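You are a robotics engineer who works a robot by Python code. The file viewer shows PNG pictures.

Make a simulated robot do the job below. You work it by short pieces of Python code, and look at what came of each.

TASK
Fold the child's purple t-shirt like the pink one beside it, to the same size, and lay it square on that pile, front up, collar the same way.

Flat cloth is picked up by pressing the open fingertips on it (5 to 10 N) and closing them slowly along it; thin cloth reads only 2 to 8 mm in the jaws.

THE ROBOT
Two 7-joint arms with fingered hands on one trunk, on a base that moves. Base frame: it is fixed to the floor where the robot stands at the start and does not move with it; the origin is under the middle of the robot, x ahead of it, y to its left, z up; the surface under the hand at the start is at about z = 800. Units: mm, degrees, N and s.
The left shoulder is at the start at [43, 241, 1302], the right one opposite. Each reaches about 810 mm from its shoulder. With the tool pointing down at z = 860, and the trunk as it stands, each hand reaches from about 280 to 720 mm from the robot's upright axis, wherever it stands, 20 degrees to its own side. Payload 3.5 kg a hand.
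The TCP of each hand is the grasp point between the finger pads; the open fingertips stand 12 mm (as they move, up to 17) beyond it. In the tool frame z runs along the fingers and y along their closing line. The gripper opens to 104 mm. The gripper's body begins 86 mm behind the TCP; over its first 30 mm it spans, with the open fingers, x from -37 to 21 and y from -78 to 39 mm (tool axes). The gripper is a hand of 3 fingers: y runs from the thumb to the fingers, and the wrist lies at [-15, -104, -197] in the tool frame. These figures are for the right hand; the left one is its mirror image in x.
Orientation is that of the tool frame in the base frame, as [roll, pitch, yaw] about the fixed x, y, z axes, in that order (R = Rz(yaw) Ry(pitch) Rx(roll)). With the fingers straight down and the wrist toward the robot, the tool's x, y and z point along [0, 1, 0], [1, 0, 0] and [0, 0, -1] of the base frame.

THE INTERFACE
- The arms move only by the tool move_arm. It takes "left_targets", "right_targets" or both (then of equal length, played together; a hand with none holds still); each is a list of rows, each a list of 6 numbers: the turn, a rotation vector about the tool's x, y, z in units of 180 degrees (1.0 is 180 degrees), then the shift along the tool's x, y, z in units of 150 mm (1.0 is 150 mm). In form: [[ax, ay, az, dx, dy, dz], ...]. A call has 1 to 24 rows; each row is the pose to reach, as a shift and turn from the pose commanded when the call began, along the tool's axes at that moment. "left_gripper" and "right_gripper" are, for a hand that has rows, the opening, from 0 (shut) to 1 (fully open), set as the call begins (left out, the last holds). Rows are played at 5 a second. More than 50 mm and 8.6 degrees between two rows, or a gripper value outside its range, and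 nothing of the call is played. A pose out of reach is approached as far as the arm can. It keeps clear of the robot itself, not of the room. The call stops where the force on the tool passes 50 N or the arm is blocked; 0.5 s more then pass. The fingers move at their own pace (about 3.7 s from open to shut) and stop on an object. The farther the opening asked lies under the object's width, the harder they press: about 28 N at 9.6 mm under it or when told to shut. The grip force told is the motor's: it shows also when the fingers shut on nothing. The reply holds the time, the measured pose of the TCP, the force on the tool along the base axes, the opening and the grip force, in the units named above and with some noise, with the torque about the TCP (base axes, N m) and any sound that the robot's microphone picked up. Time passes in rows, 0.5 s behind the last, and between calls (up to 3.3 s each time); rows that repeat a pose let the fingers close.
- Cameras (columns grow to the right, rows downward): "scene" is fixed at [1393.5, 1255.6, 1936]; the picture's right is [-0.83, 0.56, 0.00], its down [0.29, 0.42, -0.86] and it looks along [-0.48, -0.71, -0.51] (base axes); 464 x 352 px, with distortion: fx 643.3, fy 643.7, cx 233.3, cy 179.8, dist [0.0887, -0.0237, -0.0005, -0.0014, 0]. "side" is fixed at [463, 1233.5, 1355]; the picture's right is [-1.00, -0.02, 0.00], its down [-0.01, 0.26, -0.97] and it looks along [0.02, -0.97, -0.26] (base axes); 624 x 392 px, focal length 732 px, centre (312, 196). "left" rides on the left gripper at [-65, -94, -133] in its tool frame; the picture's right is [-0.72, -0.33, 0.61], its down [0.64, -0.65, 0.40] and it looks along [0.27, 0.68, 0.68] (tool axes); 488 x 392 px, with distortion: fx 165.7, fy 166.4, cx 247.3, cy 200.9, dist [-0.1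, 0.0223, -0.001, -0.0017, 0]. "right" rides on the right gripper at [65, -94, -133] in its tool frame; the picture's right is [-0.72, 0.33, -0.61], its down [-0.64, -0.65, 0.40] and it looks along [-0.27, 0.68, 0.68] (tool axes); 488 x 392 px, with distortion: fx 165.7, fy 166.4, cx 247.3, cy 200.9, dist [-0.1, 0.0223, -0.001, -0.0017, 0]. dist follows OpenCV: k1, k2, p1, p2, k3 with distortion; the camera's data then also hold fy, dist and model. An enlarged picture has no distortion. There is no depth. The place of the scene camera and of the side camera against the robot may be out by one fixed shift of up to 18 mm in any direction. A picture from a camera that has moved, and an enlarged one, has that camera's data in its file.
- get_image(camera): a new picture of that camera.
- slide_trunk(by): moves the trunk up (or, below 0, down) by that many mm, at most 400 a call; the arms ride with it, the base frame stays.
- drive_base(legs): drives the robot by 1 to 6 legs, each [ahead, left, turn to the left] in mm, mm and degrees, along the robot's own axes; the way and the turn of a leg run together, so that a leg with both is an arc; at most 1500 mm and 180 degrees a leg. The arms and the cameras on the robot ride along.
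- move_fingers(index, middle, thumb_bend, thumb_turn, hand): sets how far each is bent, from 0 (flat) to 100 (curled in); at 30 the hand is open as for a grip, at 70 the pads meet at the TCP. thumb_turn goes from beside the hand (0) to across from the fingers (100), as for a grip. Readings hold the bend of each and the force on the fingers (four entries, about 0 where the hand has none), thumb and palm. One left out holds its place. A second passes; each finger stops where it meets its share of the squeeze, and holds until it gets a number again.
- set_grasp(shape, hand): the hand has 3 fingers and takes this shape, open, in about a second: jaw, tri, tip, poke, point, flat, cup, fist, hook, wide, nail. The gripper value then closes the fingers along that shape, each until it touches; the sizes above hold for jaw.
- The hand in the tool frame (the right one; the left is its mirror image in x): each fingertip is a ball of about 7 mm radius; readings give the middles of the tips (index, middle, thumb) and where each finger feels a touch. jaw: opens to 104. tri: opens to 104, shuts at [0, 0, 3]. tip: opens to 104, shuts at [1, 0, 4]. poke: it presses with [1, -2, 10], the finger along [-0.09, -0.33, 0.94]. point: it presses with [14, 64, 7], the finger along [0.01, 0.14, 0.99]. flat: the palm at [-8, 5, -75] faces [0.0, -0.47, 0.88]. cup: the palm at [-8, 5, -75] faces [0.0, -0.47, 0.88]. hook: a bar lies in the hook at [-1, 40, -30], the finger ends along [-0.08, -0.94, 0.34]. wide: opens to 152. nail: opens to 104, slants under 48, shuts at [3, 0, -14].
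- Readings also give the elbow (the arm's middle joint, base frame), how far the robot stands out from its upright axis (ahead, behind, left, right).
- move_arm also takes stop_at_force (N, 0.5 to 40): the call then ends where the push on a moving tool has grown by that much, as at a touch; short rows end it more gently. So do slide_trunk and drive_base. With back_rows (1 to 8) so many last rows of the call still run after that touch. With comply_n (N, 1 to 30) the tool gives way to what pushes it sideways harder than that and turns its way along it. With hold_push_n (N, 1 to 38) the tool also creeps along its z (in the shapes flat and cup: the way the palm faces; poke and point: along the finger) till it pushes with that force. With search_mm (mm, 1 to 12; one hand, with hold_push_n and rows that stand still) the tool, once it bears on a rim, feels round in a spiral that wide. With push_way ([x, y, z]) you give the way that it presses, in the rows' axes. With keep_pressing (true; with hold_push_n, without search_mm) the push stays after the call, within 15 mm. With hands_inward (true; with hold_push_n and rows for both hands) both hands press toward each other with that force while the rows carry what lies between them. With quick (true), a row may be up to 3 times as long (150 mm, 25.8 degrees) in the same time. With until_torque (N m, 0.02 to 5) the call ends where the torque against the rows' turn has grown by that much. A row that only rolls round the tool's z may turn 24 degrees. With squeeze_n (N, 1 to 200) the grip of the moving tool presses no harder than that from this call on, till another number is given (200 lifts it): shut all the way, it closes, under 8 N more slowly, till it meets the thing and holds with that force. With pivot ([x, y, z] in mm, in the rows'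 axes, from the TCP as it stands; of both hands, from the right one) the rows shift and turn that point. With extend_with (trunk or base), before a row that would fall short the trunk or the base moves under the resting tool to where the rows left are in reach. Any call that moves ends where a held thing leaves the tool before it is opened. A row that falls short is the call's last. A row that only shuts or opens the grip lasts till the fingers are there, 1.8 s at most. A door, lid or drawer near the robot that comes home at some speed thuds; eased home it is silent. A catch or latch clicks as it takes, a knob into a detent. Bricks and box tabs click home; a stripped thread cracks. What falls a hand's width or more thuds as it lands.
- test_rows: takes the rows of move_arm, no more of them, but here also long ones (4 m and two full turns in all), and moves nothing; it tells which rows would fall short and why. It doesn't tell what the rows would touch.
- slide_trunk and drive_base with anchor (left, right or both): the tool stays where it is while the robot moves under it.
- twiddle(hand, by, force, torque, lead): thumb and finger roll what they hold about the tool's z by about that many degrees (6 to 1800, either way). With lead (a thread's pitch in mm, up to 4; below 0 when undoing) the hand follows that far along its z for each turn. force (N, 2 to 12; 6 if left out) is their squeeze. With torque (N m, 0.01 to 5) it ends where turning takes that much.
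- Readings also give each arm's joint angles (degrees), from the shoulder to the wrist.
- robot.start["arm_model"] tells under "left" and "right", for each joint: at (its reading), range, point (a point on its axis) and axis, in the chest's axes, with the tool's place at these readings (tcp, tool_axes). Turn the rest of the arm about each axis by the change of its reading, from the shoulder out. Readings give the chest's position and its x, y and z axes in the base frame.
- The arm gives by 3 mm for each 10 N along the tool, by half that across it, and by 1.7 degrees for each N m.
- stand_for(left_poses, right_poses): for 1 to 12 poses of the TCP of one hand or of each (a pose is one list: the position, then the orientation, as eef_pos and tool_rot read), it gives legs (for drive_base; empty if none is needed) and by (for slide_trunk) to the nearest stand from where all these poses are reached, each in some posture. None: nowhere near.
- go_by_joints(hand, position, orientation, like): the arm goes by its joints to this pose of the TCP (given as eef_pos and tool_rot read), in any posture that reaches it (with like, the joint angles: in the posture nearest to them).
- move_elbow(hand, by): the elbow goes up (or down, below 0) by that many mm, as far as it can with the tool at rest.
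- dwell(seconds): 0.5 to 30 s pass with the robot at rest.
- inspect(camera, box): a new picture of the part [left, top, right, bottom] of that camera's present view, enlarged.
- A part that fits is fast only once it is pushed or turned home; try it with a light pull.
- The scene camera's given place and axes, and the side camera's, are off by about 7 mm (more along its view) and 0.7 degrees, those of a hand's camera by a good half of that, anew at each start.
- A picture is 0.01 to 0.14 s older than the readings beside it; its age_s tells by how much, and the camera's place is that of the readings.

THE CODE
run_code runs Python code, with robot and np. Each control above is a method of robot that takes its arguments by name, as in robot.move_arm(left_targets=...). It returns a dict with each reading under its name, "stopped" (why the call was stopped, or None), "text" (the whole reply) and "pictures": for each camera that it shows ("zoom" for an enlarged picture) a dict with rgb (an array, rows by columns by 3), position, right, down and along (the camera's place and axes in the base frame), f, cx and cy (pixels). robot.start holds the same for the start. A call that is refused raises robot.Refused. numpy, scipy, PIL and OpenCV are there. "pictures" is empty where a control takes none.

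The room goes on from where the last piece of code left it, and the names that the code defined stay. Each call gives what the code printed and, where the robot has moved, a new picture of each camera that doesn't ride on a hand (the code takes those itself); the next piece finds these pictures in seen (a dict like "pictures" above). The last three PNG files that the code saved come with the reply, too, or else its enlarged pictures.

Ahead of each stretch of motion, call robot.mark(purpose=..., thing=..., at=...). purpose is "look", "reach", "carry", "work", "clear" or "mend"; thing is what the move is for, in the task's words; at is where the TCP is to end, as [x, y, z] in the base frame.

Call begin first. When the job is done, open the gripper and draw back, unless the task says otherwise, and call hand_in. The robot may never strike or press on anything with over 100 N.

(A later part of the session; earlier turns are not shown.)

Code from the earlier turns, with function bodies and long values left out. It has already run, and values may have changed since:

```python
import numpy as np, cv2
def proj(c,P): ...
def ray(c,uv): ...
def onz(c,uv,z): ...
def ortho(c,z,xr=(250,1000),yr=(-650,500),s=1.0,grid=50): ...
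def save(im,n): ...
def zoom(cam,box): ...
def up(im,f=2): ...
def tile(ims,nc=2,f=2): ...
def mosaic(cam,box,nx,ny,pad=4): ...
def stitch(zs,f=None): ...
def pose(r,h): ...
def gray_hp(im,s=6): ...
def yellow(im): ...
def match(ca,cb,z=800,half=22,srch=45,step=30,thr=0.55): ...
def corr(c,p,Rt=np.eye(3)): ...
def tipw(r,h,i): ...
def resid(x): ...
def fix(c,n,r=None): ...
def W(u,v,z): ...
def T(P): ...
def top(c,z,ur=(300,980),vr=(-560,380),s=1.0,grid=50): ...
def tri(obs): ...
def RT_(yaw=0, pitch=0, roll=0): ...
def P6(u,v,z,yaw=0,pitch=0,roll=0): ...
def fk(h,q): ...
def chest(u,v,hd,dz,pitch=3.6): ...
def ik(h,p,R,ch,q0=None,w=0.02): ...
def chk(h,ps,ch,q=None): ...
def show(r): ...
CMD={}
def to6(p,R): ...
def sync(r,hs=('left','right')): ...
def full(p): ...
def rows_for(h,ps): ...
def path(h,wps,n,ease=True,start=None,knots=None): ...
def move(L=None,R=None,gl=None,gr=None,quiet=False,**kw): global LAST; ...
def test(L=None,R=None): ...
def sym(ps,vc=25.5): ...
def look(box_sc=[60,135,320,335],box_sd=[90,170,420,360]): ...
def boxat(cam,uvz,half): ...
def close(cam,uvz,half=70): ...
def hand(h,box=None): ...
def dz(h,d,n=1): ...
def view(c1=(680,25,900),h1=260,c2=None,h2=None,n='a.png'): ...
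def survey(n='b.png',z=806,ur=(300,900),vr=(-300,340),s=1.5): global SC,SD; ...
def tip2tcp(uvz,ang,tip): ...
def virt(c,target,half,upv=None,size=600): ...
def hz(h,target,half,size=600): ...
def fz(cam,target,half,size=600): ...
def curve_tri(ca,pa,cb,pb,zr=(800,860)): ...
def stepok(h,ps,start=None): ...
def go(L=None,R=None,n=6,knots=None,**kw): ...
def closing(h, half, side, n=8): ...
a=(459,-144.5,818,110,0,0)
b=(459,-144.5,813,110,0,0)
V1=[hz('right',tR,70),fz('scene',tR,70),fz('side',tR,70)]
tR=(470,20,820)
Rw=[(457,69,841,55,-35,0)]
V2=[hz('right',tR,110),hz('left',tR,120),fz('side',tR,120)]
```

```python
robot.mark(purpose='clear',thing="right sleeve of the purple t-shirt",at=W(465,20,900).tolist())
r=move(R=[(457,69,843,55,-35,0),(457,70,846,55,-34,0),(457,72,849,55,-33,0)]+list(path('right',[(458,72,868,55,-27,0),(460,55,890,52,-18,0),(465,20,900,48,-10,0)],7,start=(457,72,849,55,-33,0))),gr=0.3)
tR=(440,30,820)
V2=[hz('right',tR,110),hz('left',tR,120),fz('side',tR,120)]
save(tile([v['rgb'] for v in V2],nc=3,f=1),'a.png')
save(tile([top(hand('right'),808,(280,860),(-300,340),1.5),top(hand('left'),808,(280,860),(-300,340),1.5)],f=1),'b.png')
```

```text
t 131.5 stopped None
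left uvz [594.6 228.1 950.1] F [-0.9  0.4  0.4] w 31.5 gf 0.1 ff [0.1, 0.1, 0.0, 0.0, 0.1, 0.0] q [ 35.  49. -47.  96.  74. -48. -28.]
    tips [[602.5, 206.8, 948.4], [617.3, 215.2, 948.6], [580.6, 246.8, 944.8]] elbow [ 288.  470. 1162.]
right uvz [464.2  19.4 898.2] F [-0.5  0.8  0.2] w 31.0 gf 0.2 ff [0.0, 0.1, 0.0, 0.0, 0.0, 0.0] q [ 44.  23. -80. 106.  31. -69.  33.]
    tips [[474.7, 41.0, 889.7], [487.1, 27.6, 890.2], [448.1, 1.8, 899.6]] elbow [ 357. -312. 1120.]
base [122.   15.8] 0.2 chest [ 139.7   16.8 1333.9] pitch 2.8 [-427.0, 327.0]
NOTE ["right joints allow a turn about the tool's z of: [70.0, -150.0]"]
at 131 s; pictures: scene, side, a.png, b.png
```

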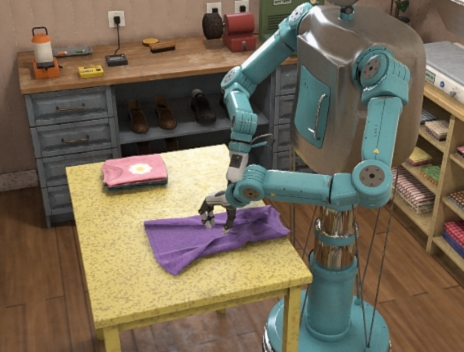

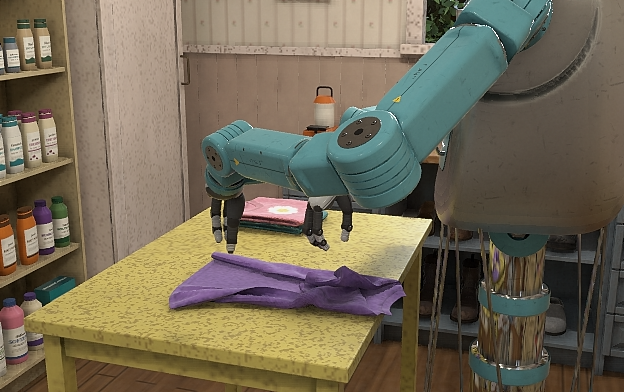

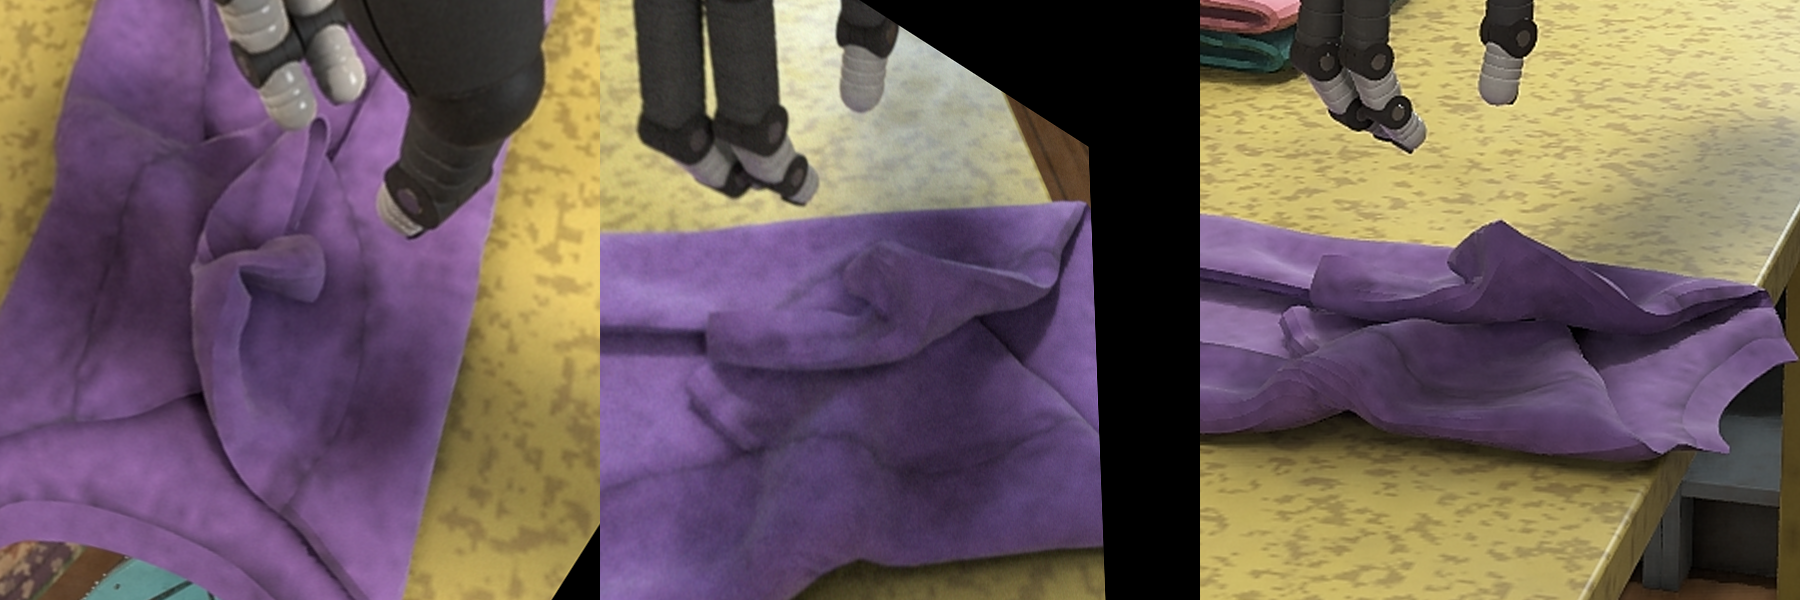

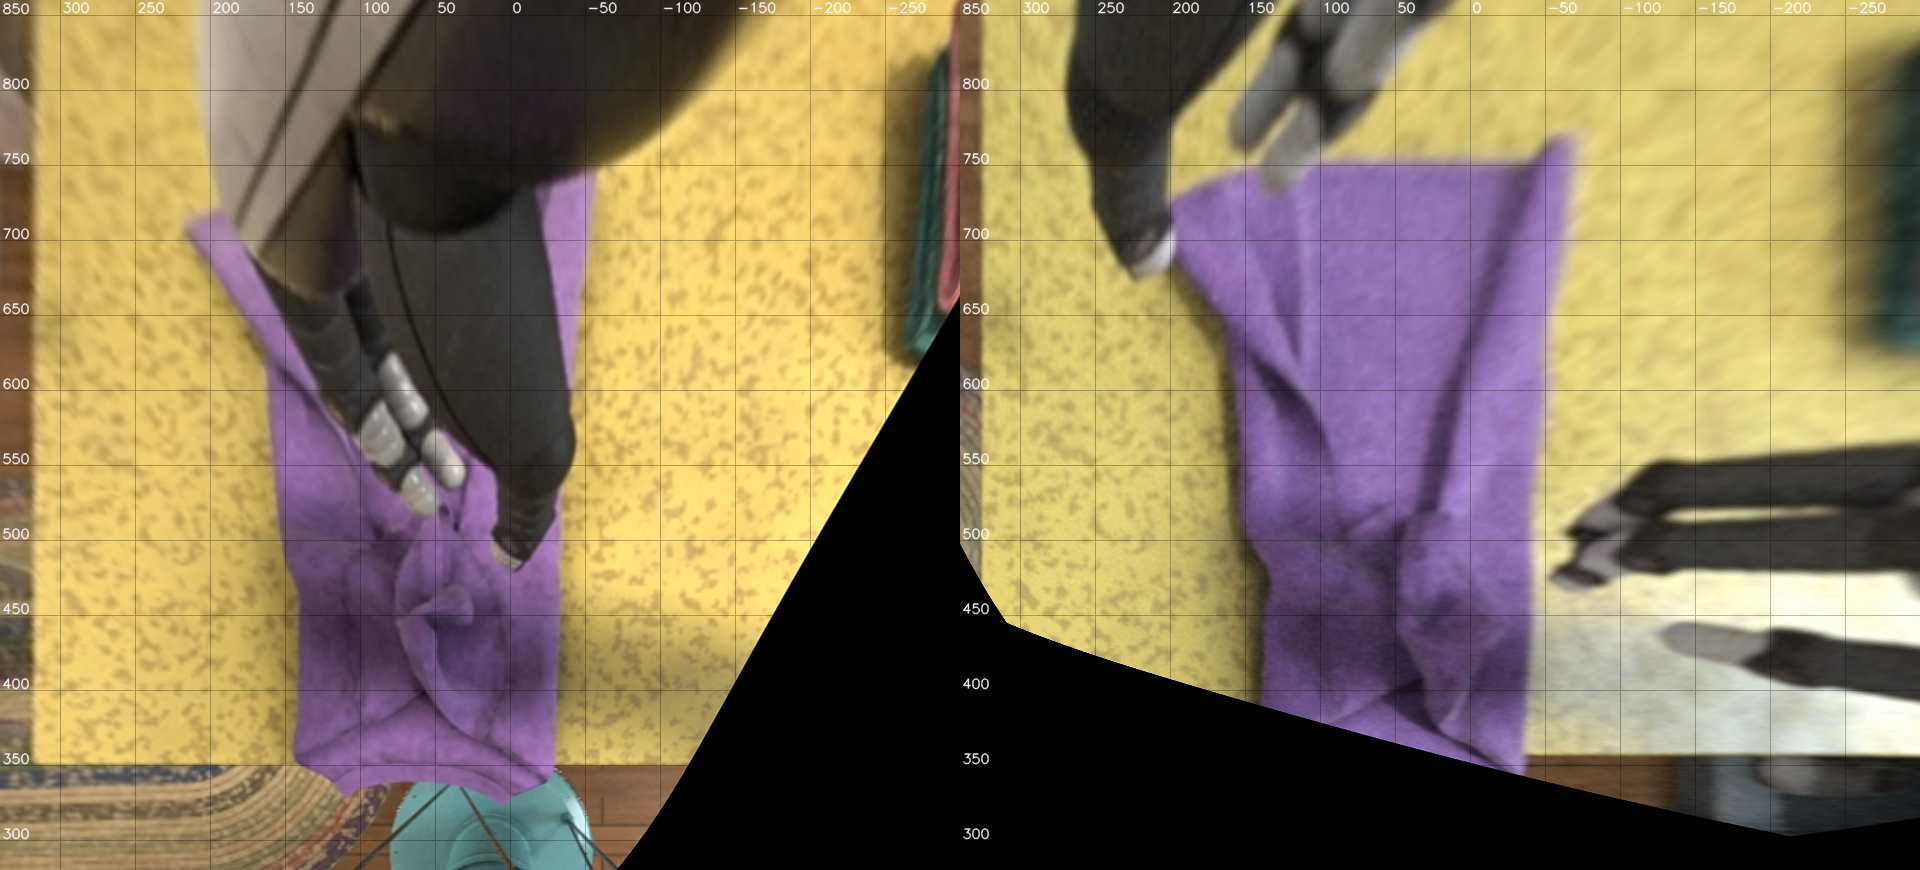

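```python
robot.mark(purpose='mend',thing="upturned right cuff of the purple t-shirt",at=W(443,112,840).tolist())
A=(20,0,18)
Rw=[(452,-2,872,33,-4,10),(443,0,840,*A),(443,22,833,*A),(443,60,836,*A),(443,112,840,*A)]
test(None,Rw)
r=go(R=Rw,n=16,gr=0.24)
V2=[hz('right',tR,110),hz('left',tR,120),fz('side',tR,120)]
save(tile([v['rgb'] for v in V2],nc=3,f=1),'a.png')
```

```text
every row is in reach
right fingertips at the last pose, as now bent (base frame): [[479.0, -10.0, 836.0], [480.0, -27.0, 831.0], [432.0, -19.0, 835.0]]
t 135.0 stopped None
left uvz [594.6 228.3 950.2] F [-0.6  0.4  0.6] w 31.5 gf 0.1 ff [0.1, 0.0, 0.0, 0.1, 0.1, 0.1] q [ 35.  49. -47.  96.  74. -48. -28.]
    tips [[602.5, 207.1, 948.5], [617.3, 215.4, 948.7], [580.6, 247.0, 944.9]] elbow [ 289.  471. 1162.]
right uvz [442.6 111.2 838. ] F [-2.1 -1.2 -0.1] w 24.6 gf 0.0 ff [0.1, 0.0, 0.1, 0.0, 0.0, 0.0] q [ 21.  11. -70.  94.  -1. -54.  63.]
    tips [[458.3, 124.4, 836.1], [462.9, 109.2, 830.8], [422.9, 105.2, 834.0]] elbow [ 264. -253. 1049.]
base [122.   15.8] 0.2 chest [ 139.8   16.9 1333.5] pitch 2.8 [-427.0, 327.0]
NOTE ["right joints allow a turn about the tool's z of: [30.0, -140.0]"]
at 135 s; pictures: scene, side, a.png
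```

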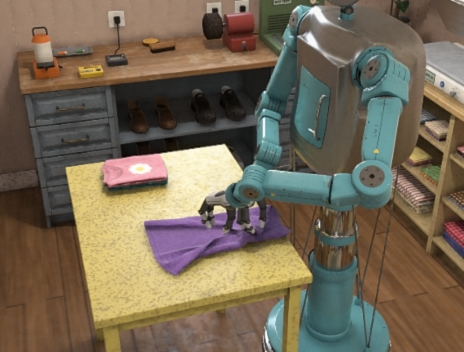

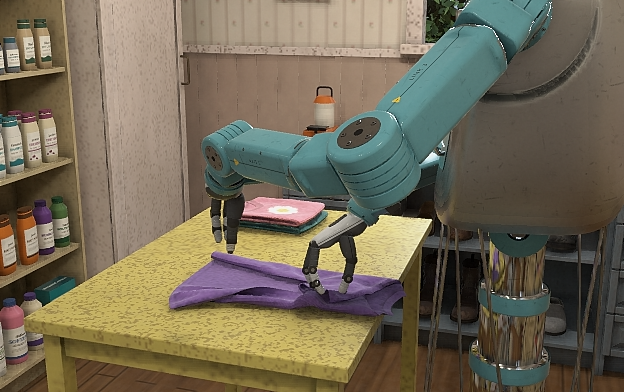

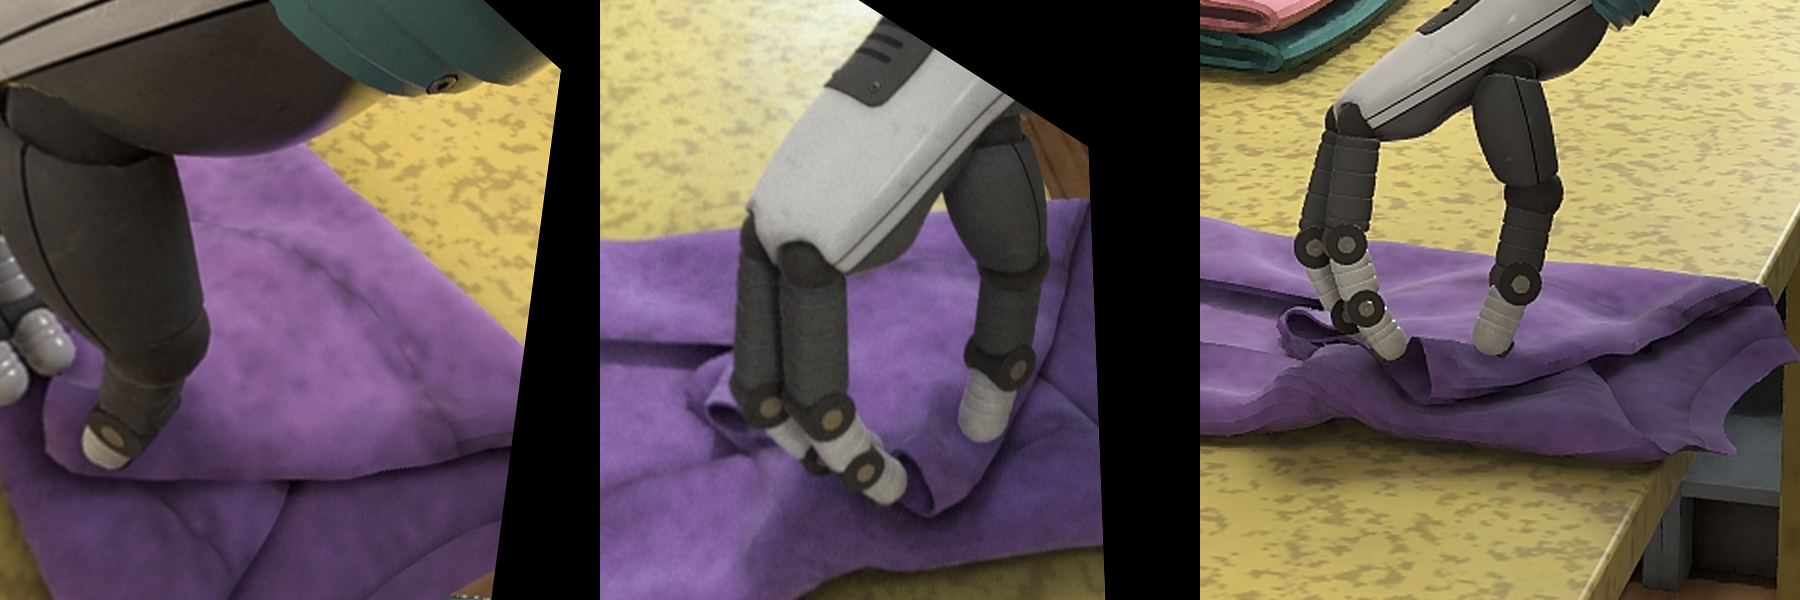

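```python
robot.mark(purpose='reach',thing="hem corners of the purple t-shirt",at=W(700,200,880).tolist())
Rw=[(446,108,870,21,0,15),(520,10,960,36,3,5),(630,-90,1015,52,4,0)]
Lw=[(598,229,957,-54,6,0),(615,235,990,-55,5,0),(635,240,1015,-56,4,0)]
test(Lw,Rw)
r=go(Lw,Rw,n=11,knots=[0,.15,.55,1],gr=0.29)
survey(ur=(280,860),vr=(-150,300),s=2)
save(tile([top(hand('left'),808,(280,860),(-150,300),2),top(hand('right'),808,(280,860),(-150,300),2)],f=1),'a.png')
tL=(700,160,812); tR=(700,-30,812)
V2=[hz('left',tL,100),fz('scene',tL,100),fz('side',tL,100),hz('right',tR,90),fz('scene',tR,90),fz('side',tR,90)]
save(tile([v['rgb'] for v in V2],nc=3,f=1),'c.png')
```

```text
every row is in reach
left fingertips at the last pose, as now bent (base frame): [[678.0, 27.0, 1012.0], [694.0, 31.0, 1013.0], [670.0, 72.0, 1010.0]]
right fingertips at the last pose, as now bent (base frame): [[591.0, -249.0, 1010.0], [600.0, -263.0, 1010.0], [562.0, -277.0, 1009.0]]
t 137.9 stopped None
left uvz [ 635.2  239.7 1015.4] F [-0.7  0.5  0.1] w 31.5 gf 0.1 ff [0.1, 0.0, 0.1, 0.0, 0.0, 0.0] q [ 47.  46. -45.  90.  80. -60. -30.]
    tips [[642.4, 218.3, 1013.1], [657.4, 226.2, 1013.2], [621.6, 258.9, 1010.8]] elbow [ 326.  462. 1185.]
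right uvz [ 629.5  -91.  1013.7] F [-1.9 -0.2 -0.2] w 29.9 gf 0.1 ff [0.0, 0.0, 0.0, 0.0, 0.1, 0.0] q [ 56.  39. -63.  97.  64. -53.  -2.]
    tips [[638.4, -69.7, 1011.0], [652.2, -80.1, 1011.4], [615.3, -109.2, 1009.0]] elbow [ 371. -392. 1192.]
base [122.   15.8] 0.2 chest [ 139.7   16.7 1333.5] pitch 2.8 [-427.0, 327.0]
NOTE ["left joints allow a turn about the tool's z of: [100.0, -190.0]", "right joints allow a turn about the tool's z of: [200.0, -100.0]"]
at 138 s; pictures: scene, side, b.png, a.png, c.png
```

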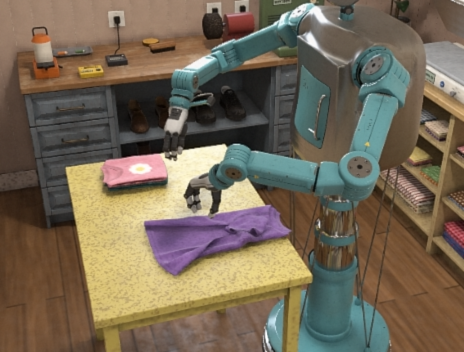

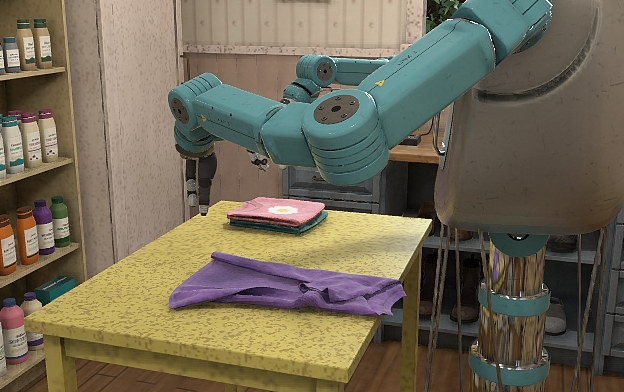

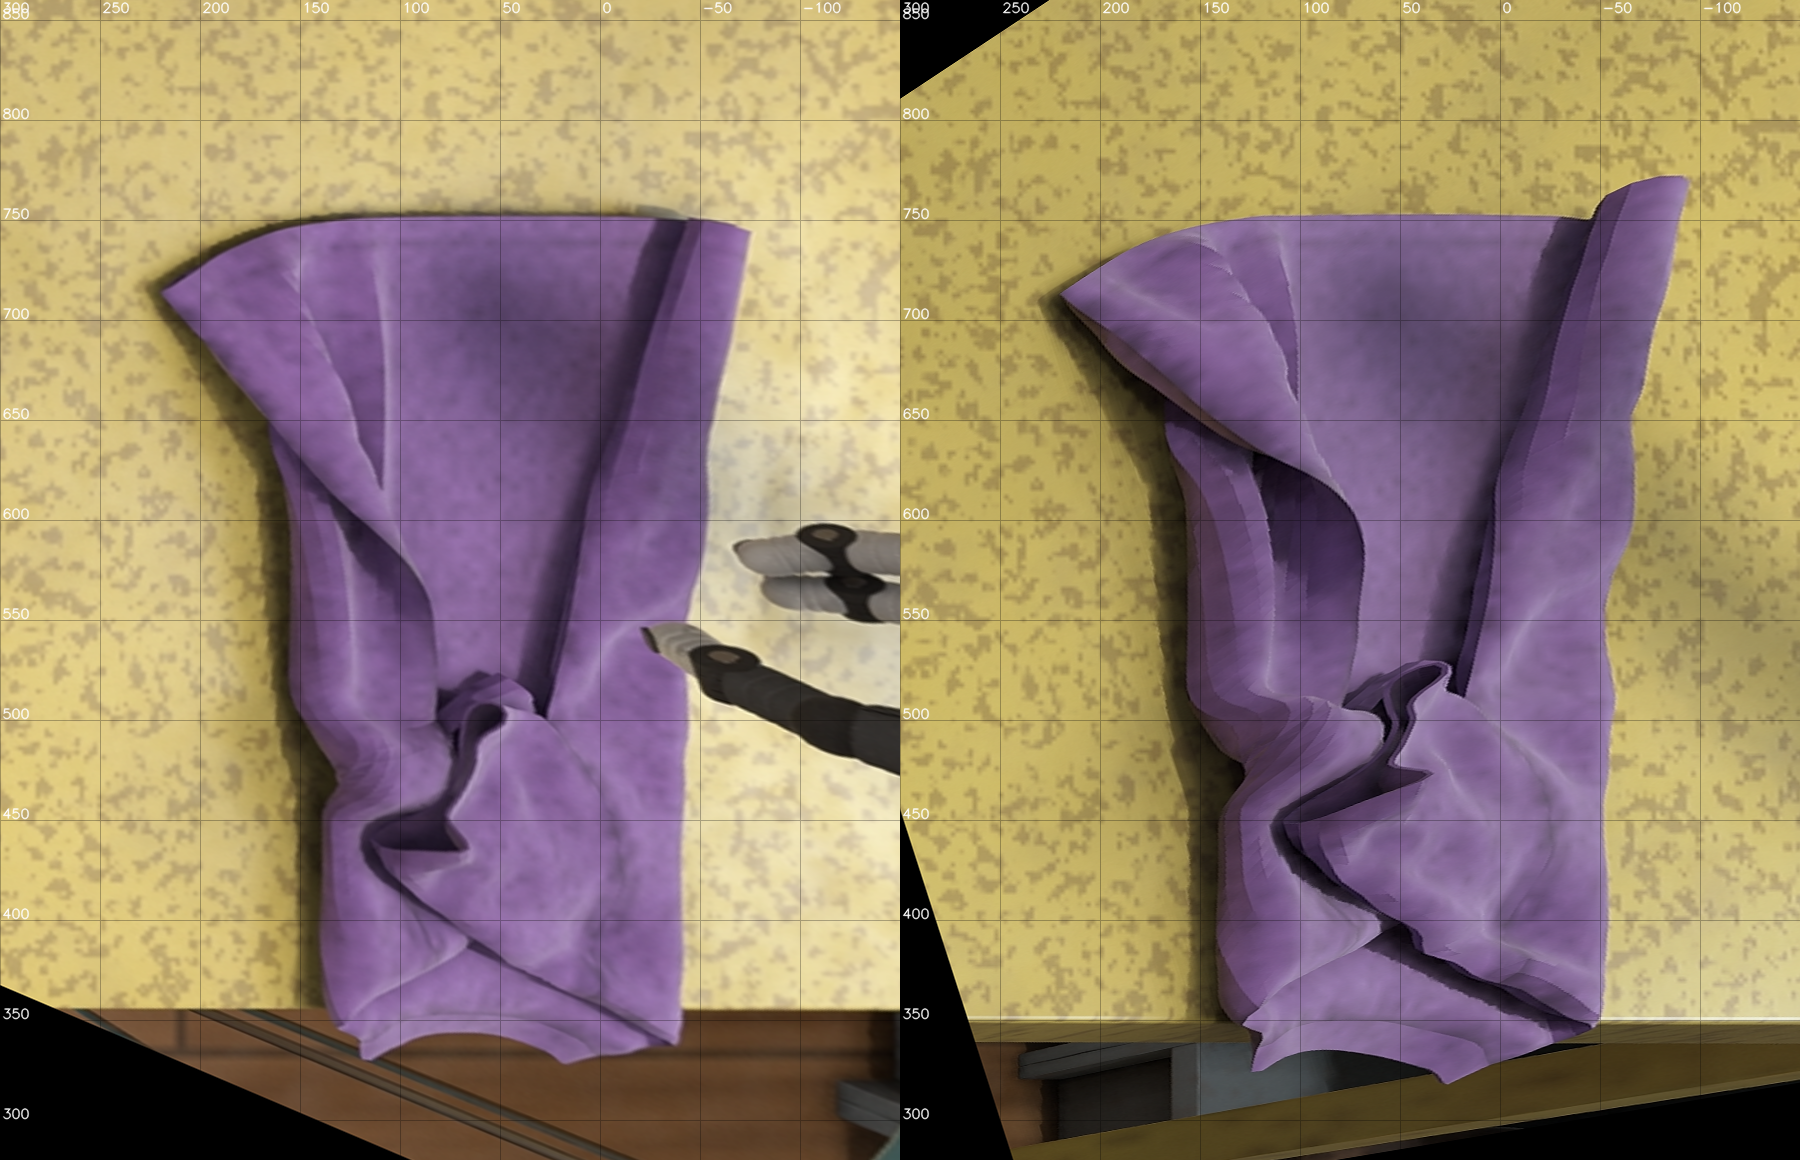

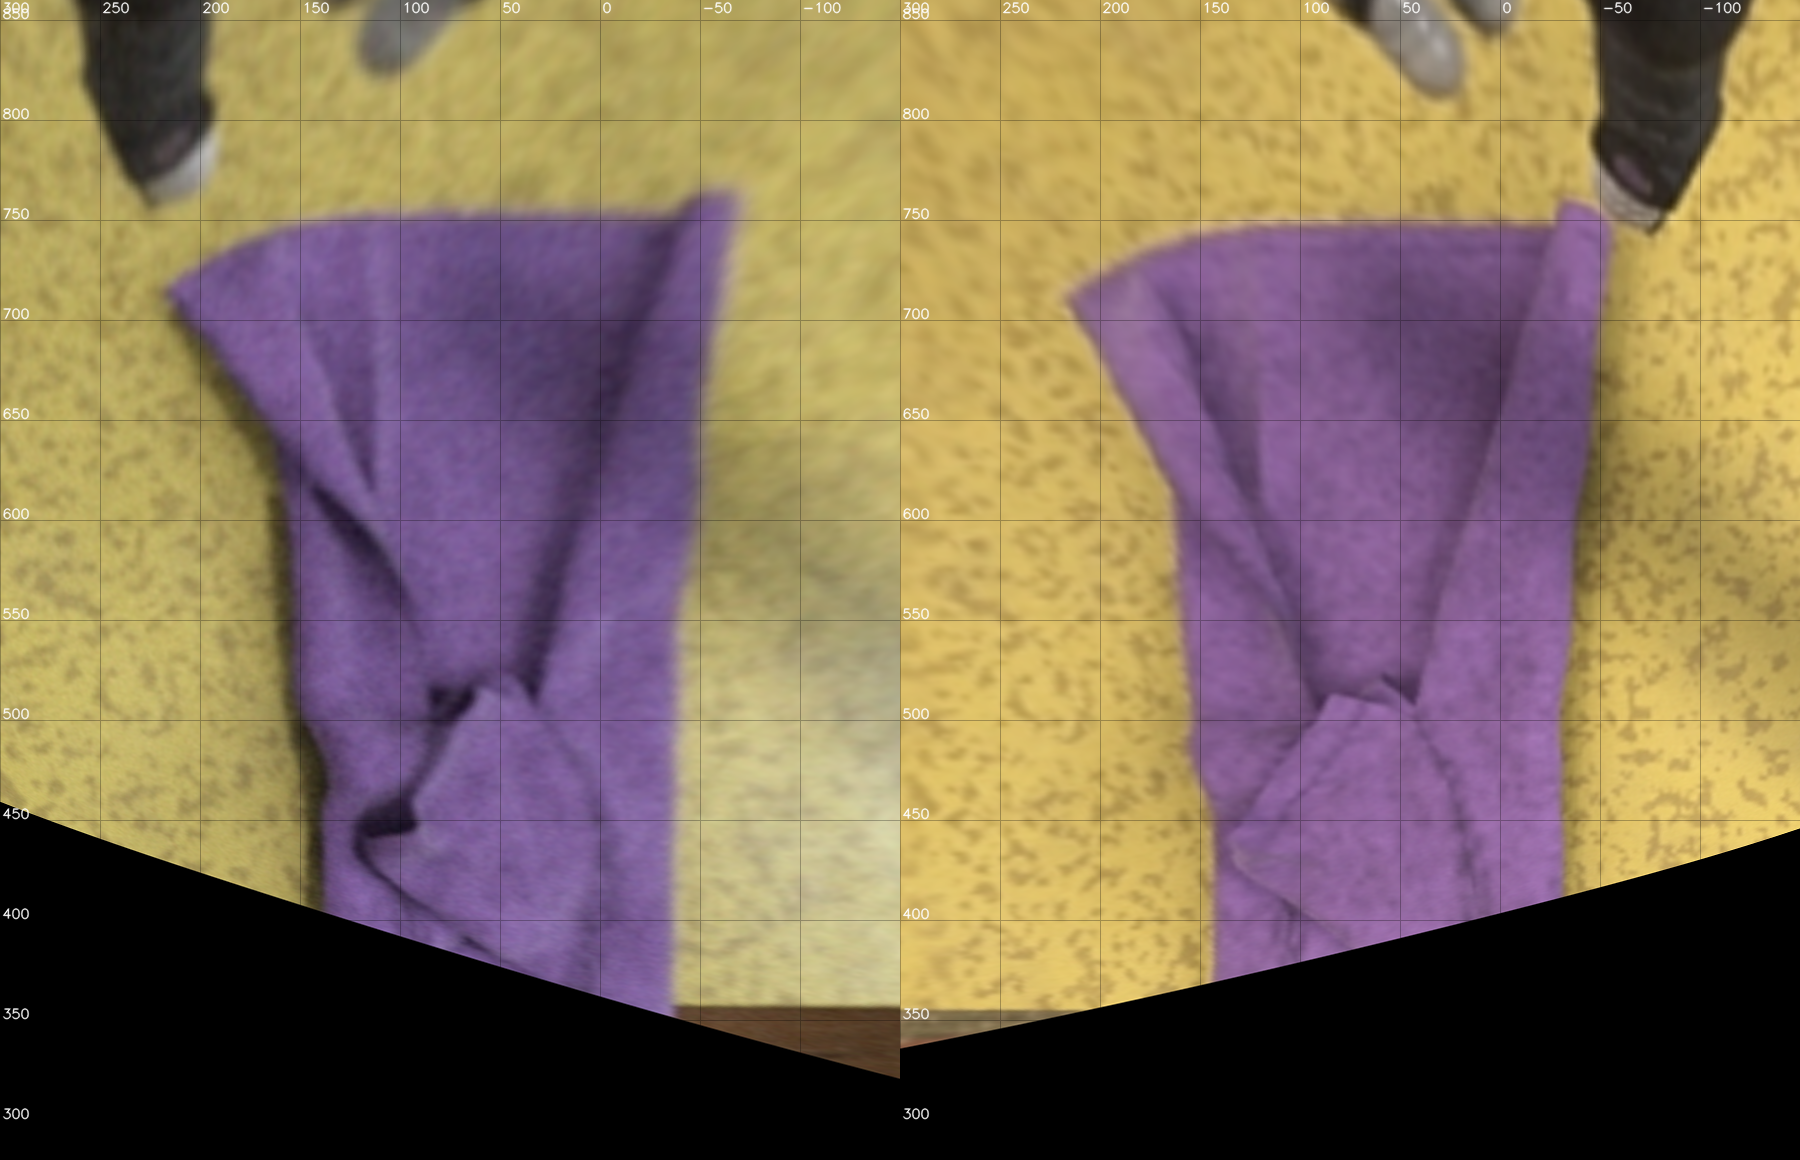

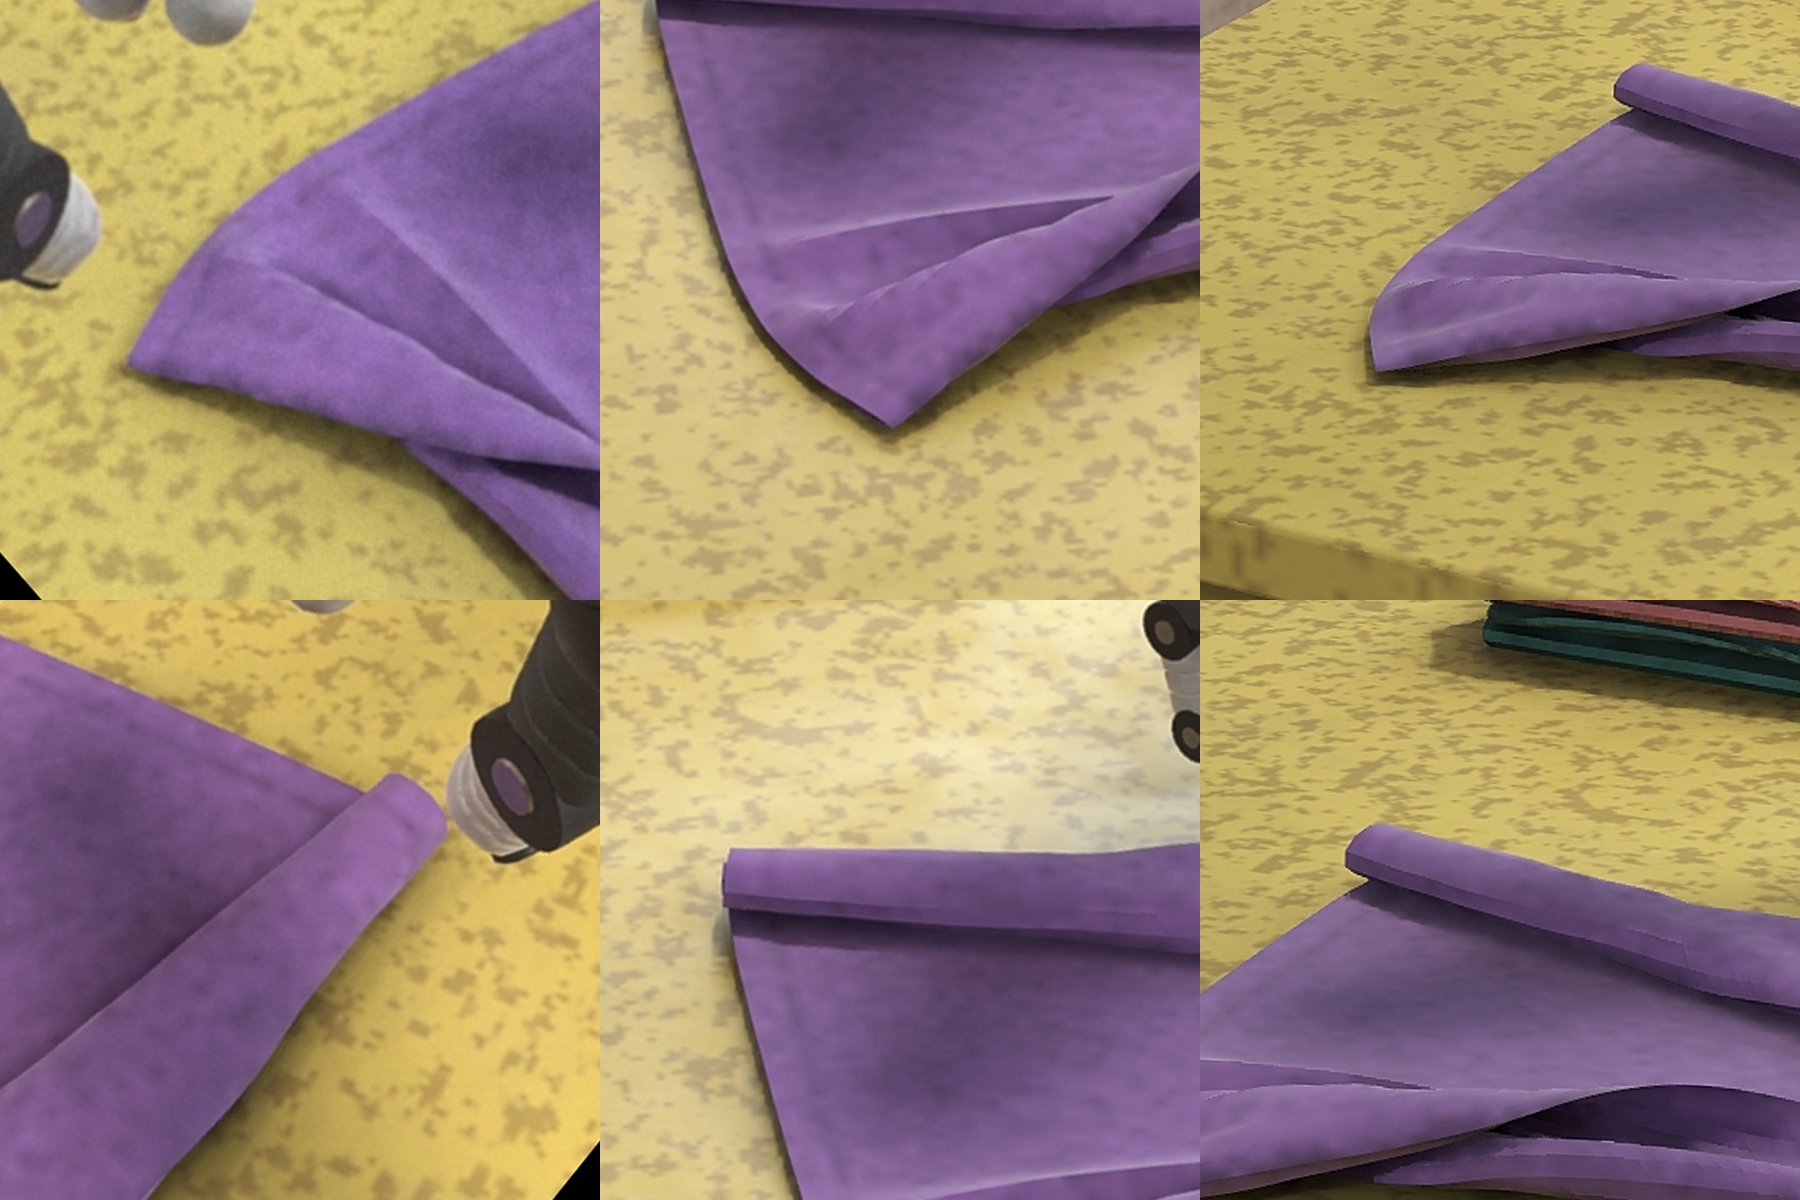

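```python
print(curve_tri(V2[0],[(130,365),(200,380),(270,400),(340,425),(400,440),(500,457),(590,468)],V2[2],[(180,372),(250,365),(320,355),(420,338),(530,315),(590,290)]))
print(curve_tri(V2[0],[(130,365),(200,380),(270,400),(340,425),(400,440),(500,457)],V2[1],[(293,428),(350,385),(410,340),(460,305),(520,258),(600,175)]))
print('right edge',curve_tri(V2[3],[(365,193),(280,260),(180,340),(90,415),(5,485)],V2[4],[(125,305),(250,312),(400,325),(600,350)]))
print('right corner',tri([(V2[3],(368,190)),(V2[4],(124,303)),(V2[5],(147,260))]))
robot.mark(purpose='reach',thing="left hem corner of the purple t-shirt",at=W(690,180,824).tolist())
r=robot.slide_trunk(by=-130); LAST=r; show(r); sync(r)
```

```text
[[714.94 217.76 805.5    3.9 ]
 [697.26 201.93 804.75   0.19]
 [676.52 188.45 807.75   0.28]
 [654.51 177.09 812.25   0.29]
 [638.34 166.41 815.75   0.66]
 [614.62 147.84 821.5    0.29]
 [596.02 129.55 823.5   34.33]]
[[714.65 217.87 806.     3.67]
 [699.77 200.72 800.     1.4 ]
 [679.1  186.82 802.25   0.27]
 [655.53 176.25 809.75   0.19]
 [640.42 164.26 810.     0.13]
 [620.19 139.49 802.5    0.05]]
right edge [[743.34 -29.47 815.     0.65]
 [707.92 -18.73 815.25   0.34]
 [669.58  -6.73 814.25   0.66]
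 [637.03   3.3  812.25   0.95]
 [608.42  12.7  809.75  29.14]]
right corner (array([750.18, -30.27, 815.48]), [4.8, 3.2, 1.9])
t 140.1 stopped None
left uvz [634.5 239.9 886.2] F [-0.6  0.2  0.5] w 31.5 gf 0.0 ff [0.0, 0.0, 0.1, 0.0, 0.1, 0.1] q [ 42.  46. -35.  98.  75. -65. -28.]
    tips [[641.5, 218.4, 883.7], [656.6, 226.3, 883.8], [621.1, 259.2, 881.7]] elbow [ 332.  464. 1033.]
right uvz [629.  -91.2 884.2] F [-1.1  0.4  0.6] w 29.9 gf 0.1 ff [0.1, 0.0, 0.0, 0.0, 0.1, 0.1] q [ 50.  38. -50. 104.  57. -62.  -2.]
    tips [[637.9, -69.9, 881.3], [651.8, -80.3, 881.7], [614.8, -109.5, 879.8]] elbow [ 375. -389. 1026.]
base [122.   15.8] 0.2 chest [ 168.5   16.8 1203.8] pitch 7.4 [-297.0, 457.0]
at 140 s; pictures: scene, side
```

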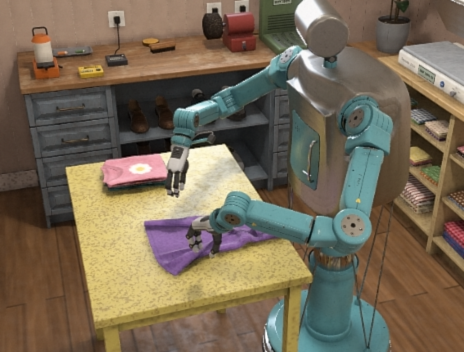

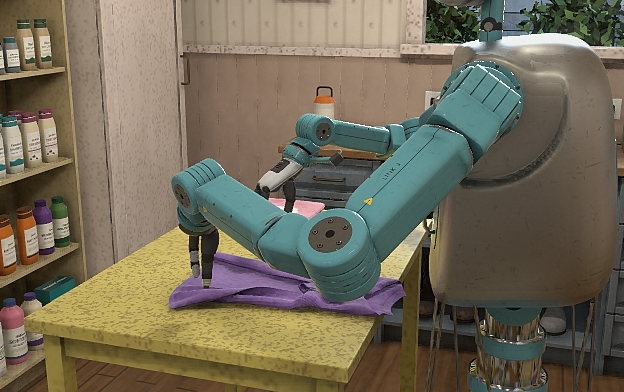

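```python
tL=(620,135,815)
V1=[hz('left',tL,110),fz('scene',tL,110),fz('side',tL,110)]
save(tile([v['rgb'] for v in V1],nc=3,f=1),'c.png')
```

```text
at 140 s; pictures: c.png
```

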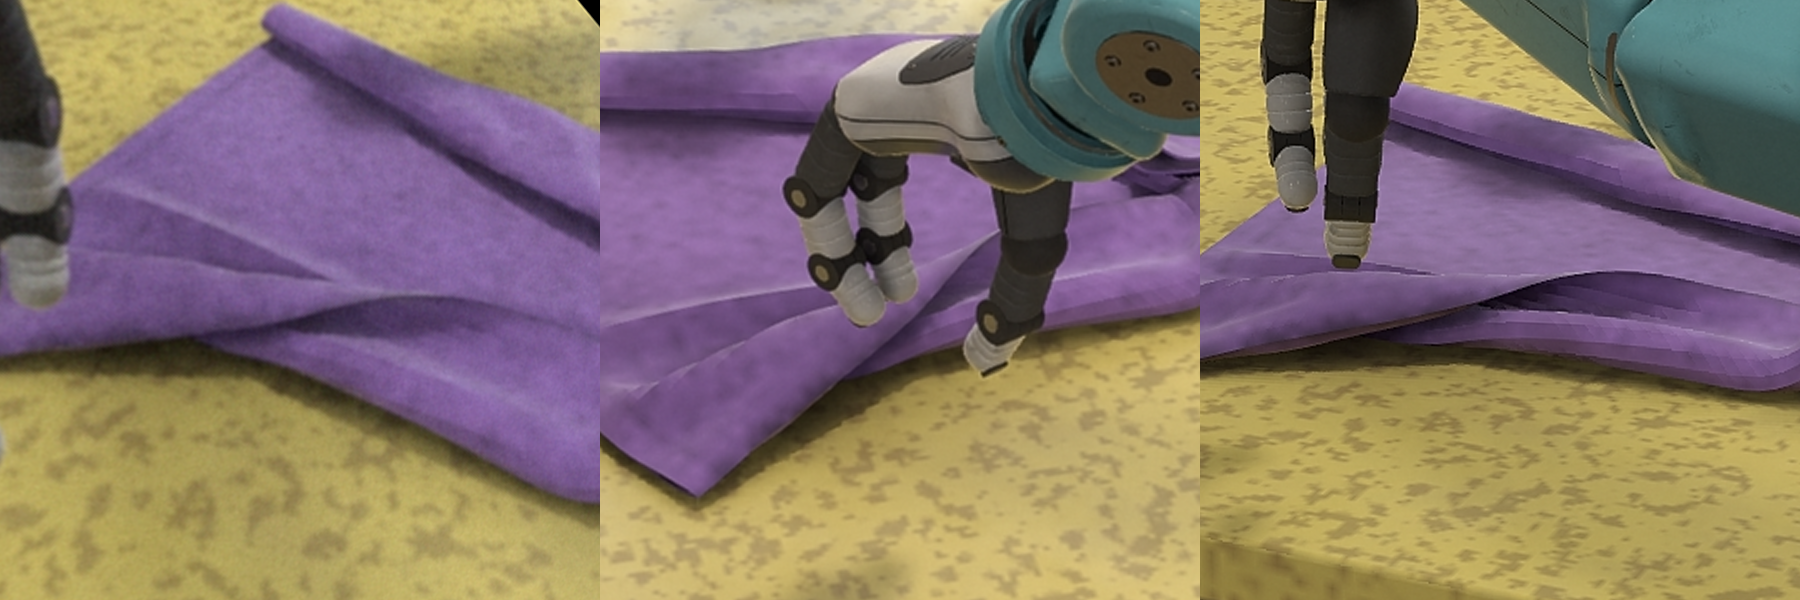

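```python
print('rim',curve_tri(V1[0],[(200,335),(260,323),(320,310),(380,298),(440,296),(520,310),(590,335)],V1[2],[(60,347),(150,331),(270,305),(340,280),(400,271),(470,277),(540,292),(599,305)]))
print('floor crest',curve_tri(V1[0],[(320,337),(400,352),(470,380),(540,408)],V1[2],[(270,308),(330,312),(400,320),(480,340),(570,352)]))
thL=[0.3,-38,2.8]
def thp(u,v,z,yaw,pitch): return tip2tcp((u,v,z),(yaw,pitch,0),thL)
Lw=[thp(570,165,850,-45,22),thp(572,142,821,-42,28),thp(610,118,819,-42,28),thp(660,105,819,-48,26),thp(705,95,819,-55,22),thp(735,85,820,-60,18)]
print(np.array(Lw)); test(Lw)
```

```text
rim [[638.54 170.04 818.25   0.47]
 [623.3  155.6  820.     0.59]
 [605.98 144.29 826.5    0.38]
 [590.76 129.87 828.25   0.5 ]
 [574.63 115.36 825.5    0.35]
 [549.66 100.22 819.     0.37]
 [525.24  94.6  815.25   0.24]]
floor crest [[603.19 148.52 818.25   0.33]
 [578.03 136.69 814.5    0.18]
 [553.63 131.08 809.75   0.31]
 [529.52 129.08 809.5    0.18]]
[[593.96 140.62 866.83 -45.    22.     0.  ]
 [595.76 120.21 841.31 -42.    28.     0.  ]
 [633.76  96.21 839.31 -42.    28.     0.  ]
 [681.81  80.33 838.17 -48.    26.     0.  ]
 [724.36  66.83 835.83 -55.    22.     0.  ]
 [752.38  54.3  834.41 -60.    18.     0.  ]]
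every row is in reach
left fingertips at the last pose, as now bent (base frame): [[738.0, -184.0, 836.0], [754.0, -181.0, 836.0], [733.0, -140.0, 823.0]]
at 140 s; pictures: scene, side
```

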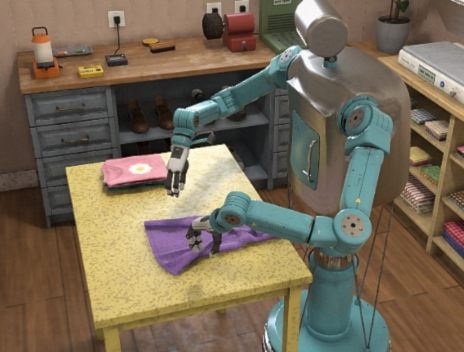

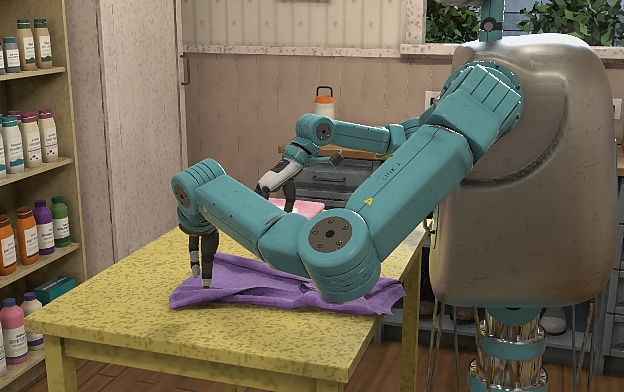

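```python
robot.mark(purpose='work',thing="fold in the left side of the purple t-shirt at the hem",at=W(*Lw[3][:3]).tolist())
Lw=[thp(572,170,852,-46,20),thp(570,140,822,-42,28),thp(605,119,819.5,-42,28),thp(660,106,819.5,-48,26)]
r=go(Lw,n=16,gl=0.6)
tL=(660,135,815)
V1=[hz('left',tL,110),fz('scene',tL,130),fz('side',tL,130),hz('right',tL,130)]
save(tile([v['rgb'] for v in V1],nc=2,f=1),'c.png')
```

```text
t 143.6 stopped None
left uvz [683.1  81.7 836.9] F [-2.2  0.2  0. ] w 61.4 gf 0.1 ff [0.1, 0.0, 0.0, 0.0, 0.0, 0.0] q [ 37.  28. -44.  90.  56. -33. -19.]
    tips [[702.3, 51.1, 850.3], [714.9, 62.1, 850.1], [660.4, 106.8, 817.3]] elbow [341. 381. 971.]
right uvz [629.5 -91.1 883.1] F [-1.4  0.4  0.4] w 29.9 gf 0.1 ff [0.0, 0.0, 0.1, 0.1, 0.1, 0.0] q [ 50.  37. -50. 104.  57. -62.  -2.]
    tips [[638.4, -69.8, 880.2], [652.2, -80.2, 880.5], [615.3, -109.3, 878.7]] elbow [ 375. -388. 1026.]
base [122.   15.8] 0.2 chest [ 169.1   16.8 1203.6] pitch 7.4 [-297.0, 457.0]
NOTE ["left joints allow a turn about the tool's z of: [160.0, -60.0]"]
at 144 s; pictures: scene, side, c.png
```

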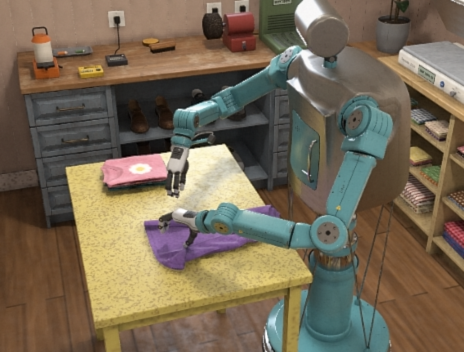

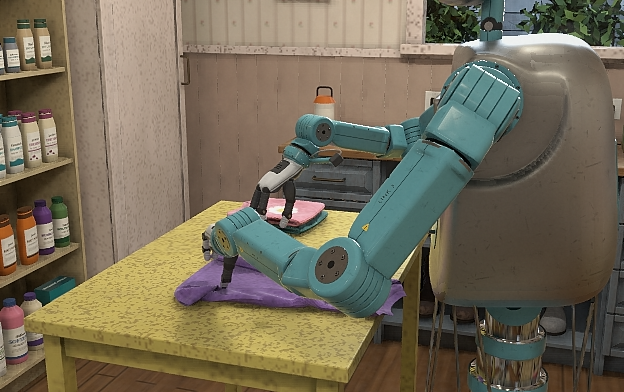

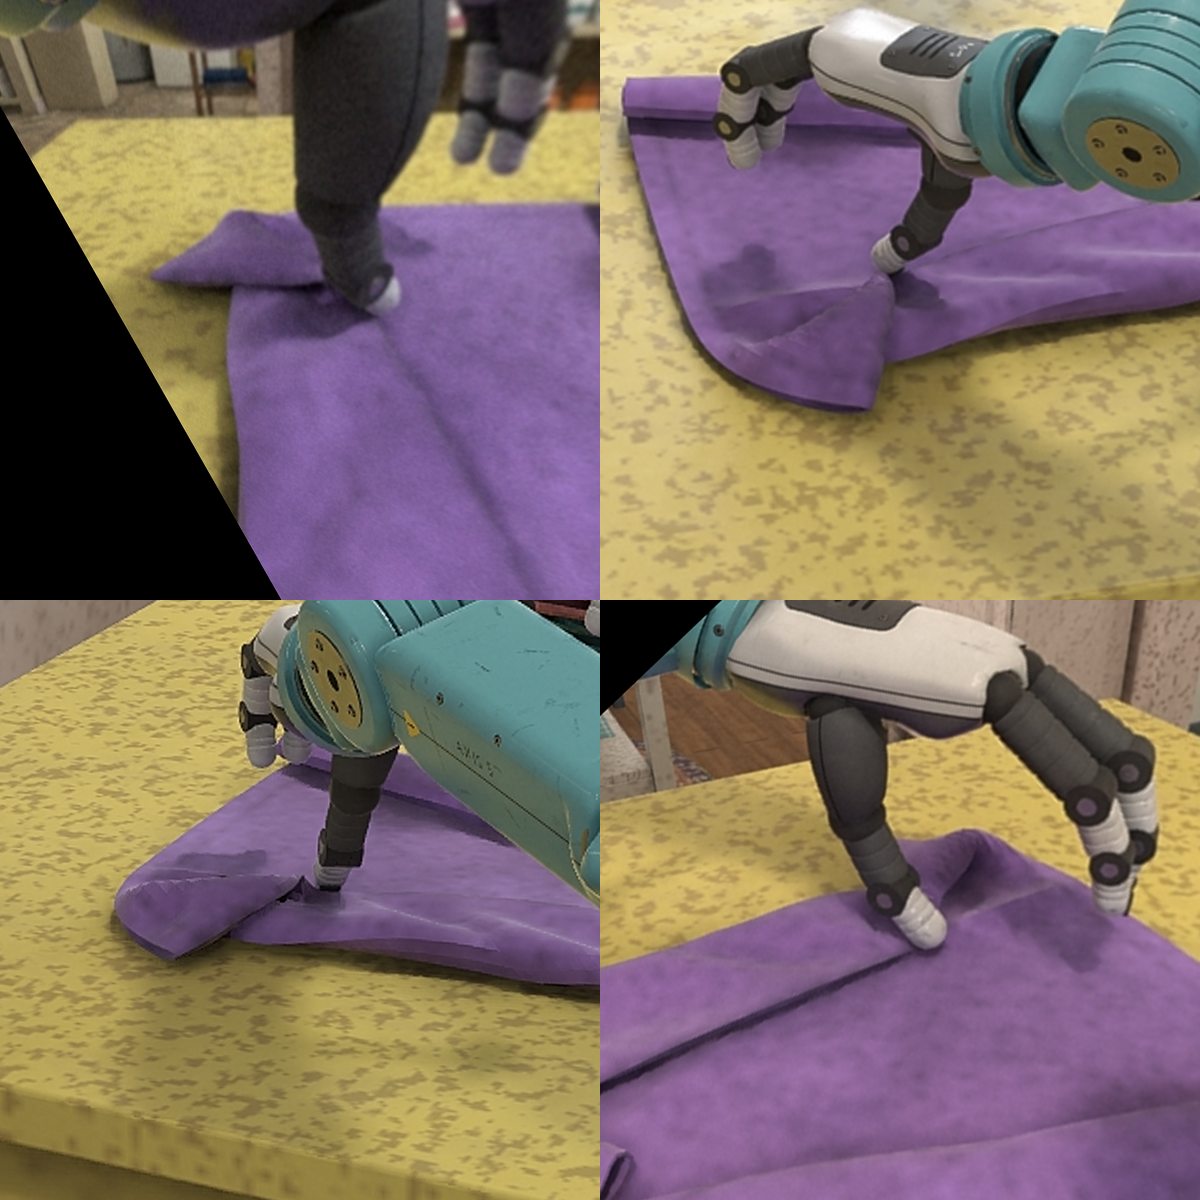

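```python
pa=[(152,278),(200,286),(260,285),(322,283)]
print(curve_tri(V1[0],pa,V1[2],[(172,361),(230,331),(270,306),(303,280)]))
print(curve_tri(V1[0],pa,V1[1],[(268,411),(285,365),(293,320),(288,278)]))
save(tile([fz('side',(680,160,815),55)['rgb'],hz('left',(690,160,815),65)['rgb'],fz('scene',(690,160,815),65)['rgb']],nc=3,f=1),'c.png')
```

```text
[[644.27 180.18 837.75   0.18]
 [673.87 173.75 812.25   1.21]
 [664.13 149.51 819.25   0.05]
 [664.37 126.68 819.25   0.28]]
[[686.77 196.37 807.5    0.03]
 [675.21 174.09 811.25   0.09]
 [666.47 149.68 817.5    0.01]
 [663.36 126.79 820.     0.11]]
at 144 s; pictures: c.png
```

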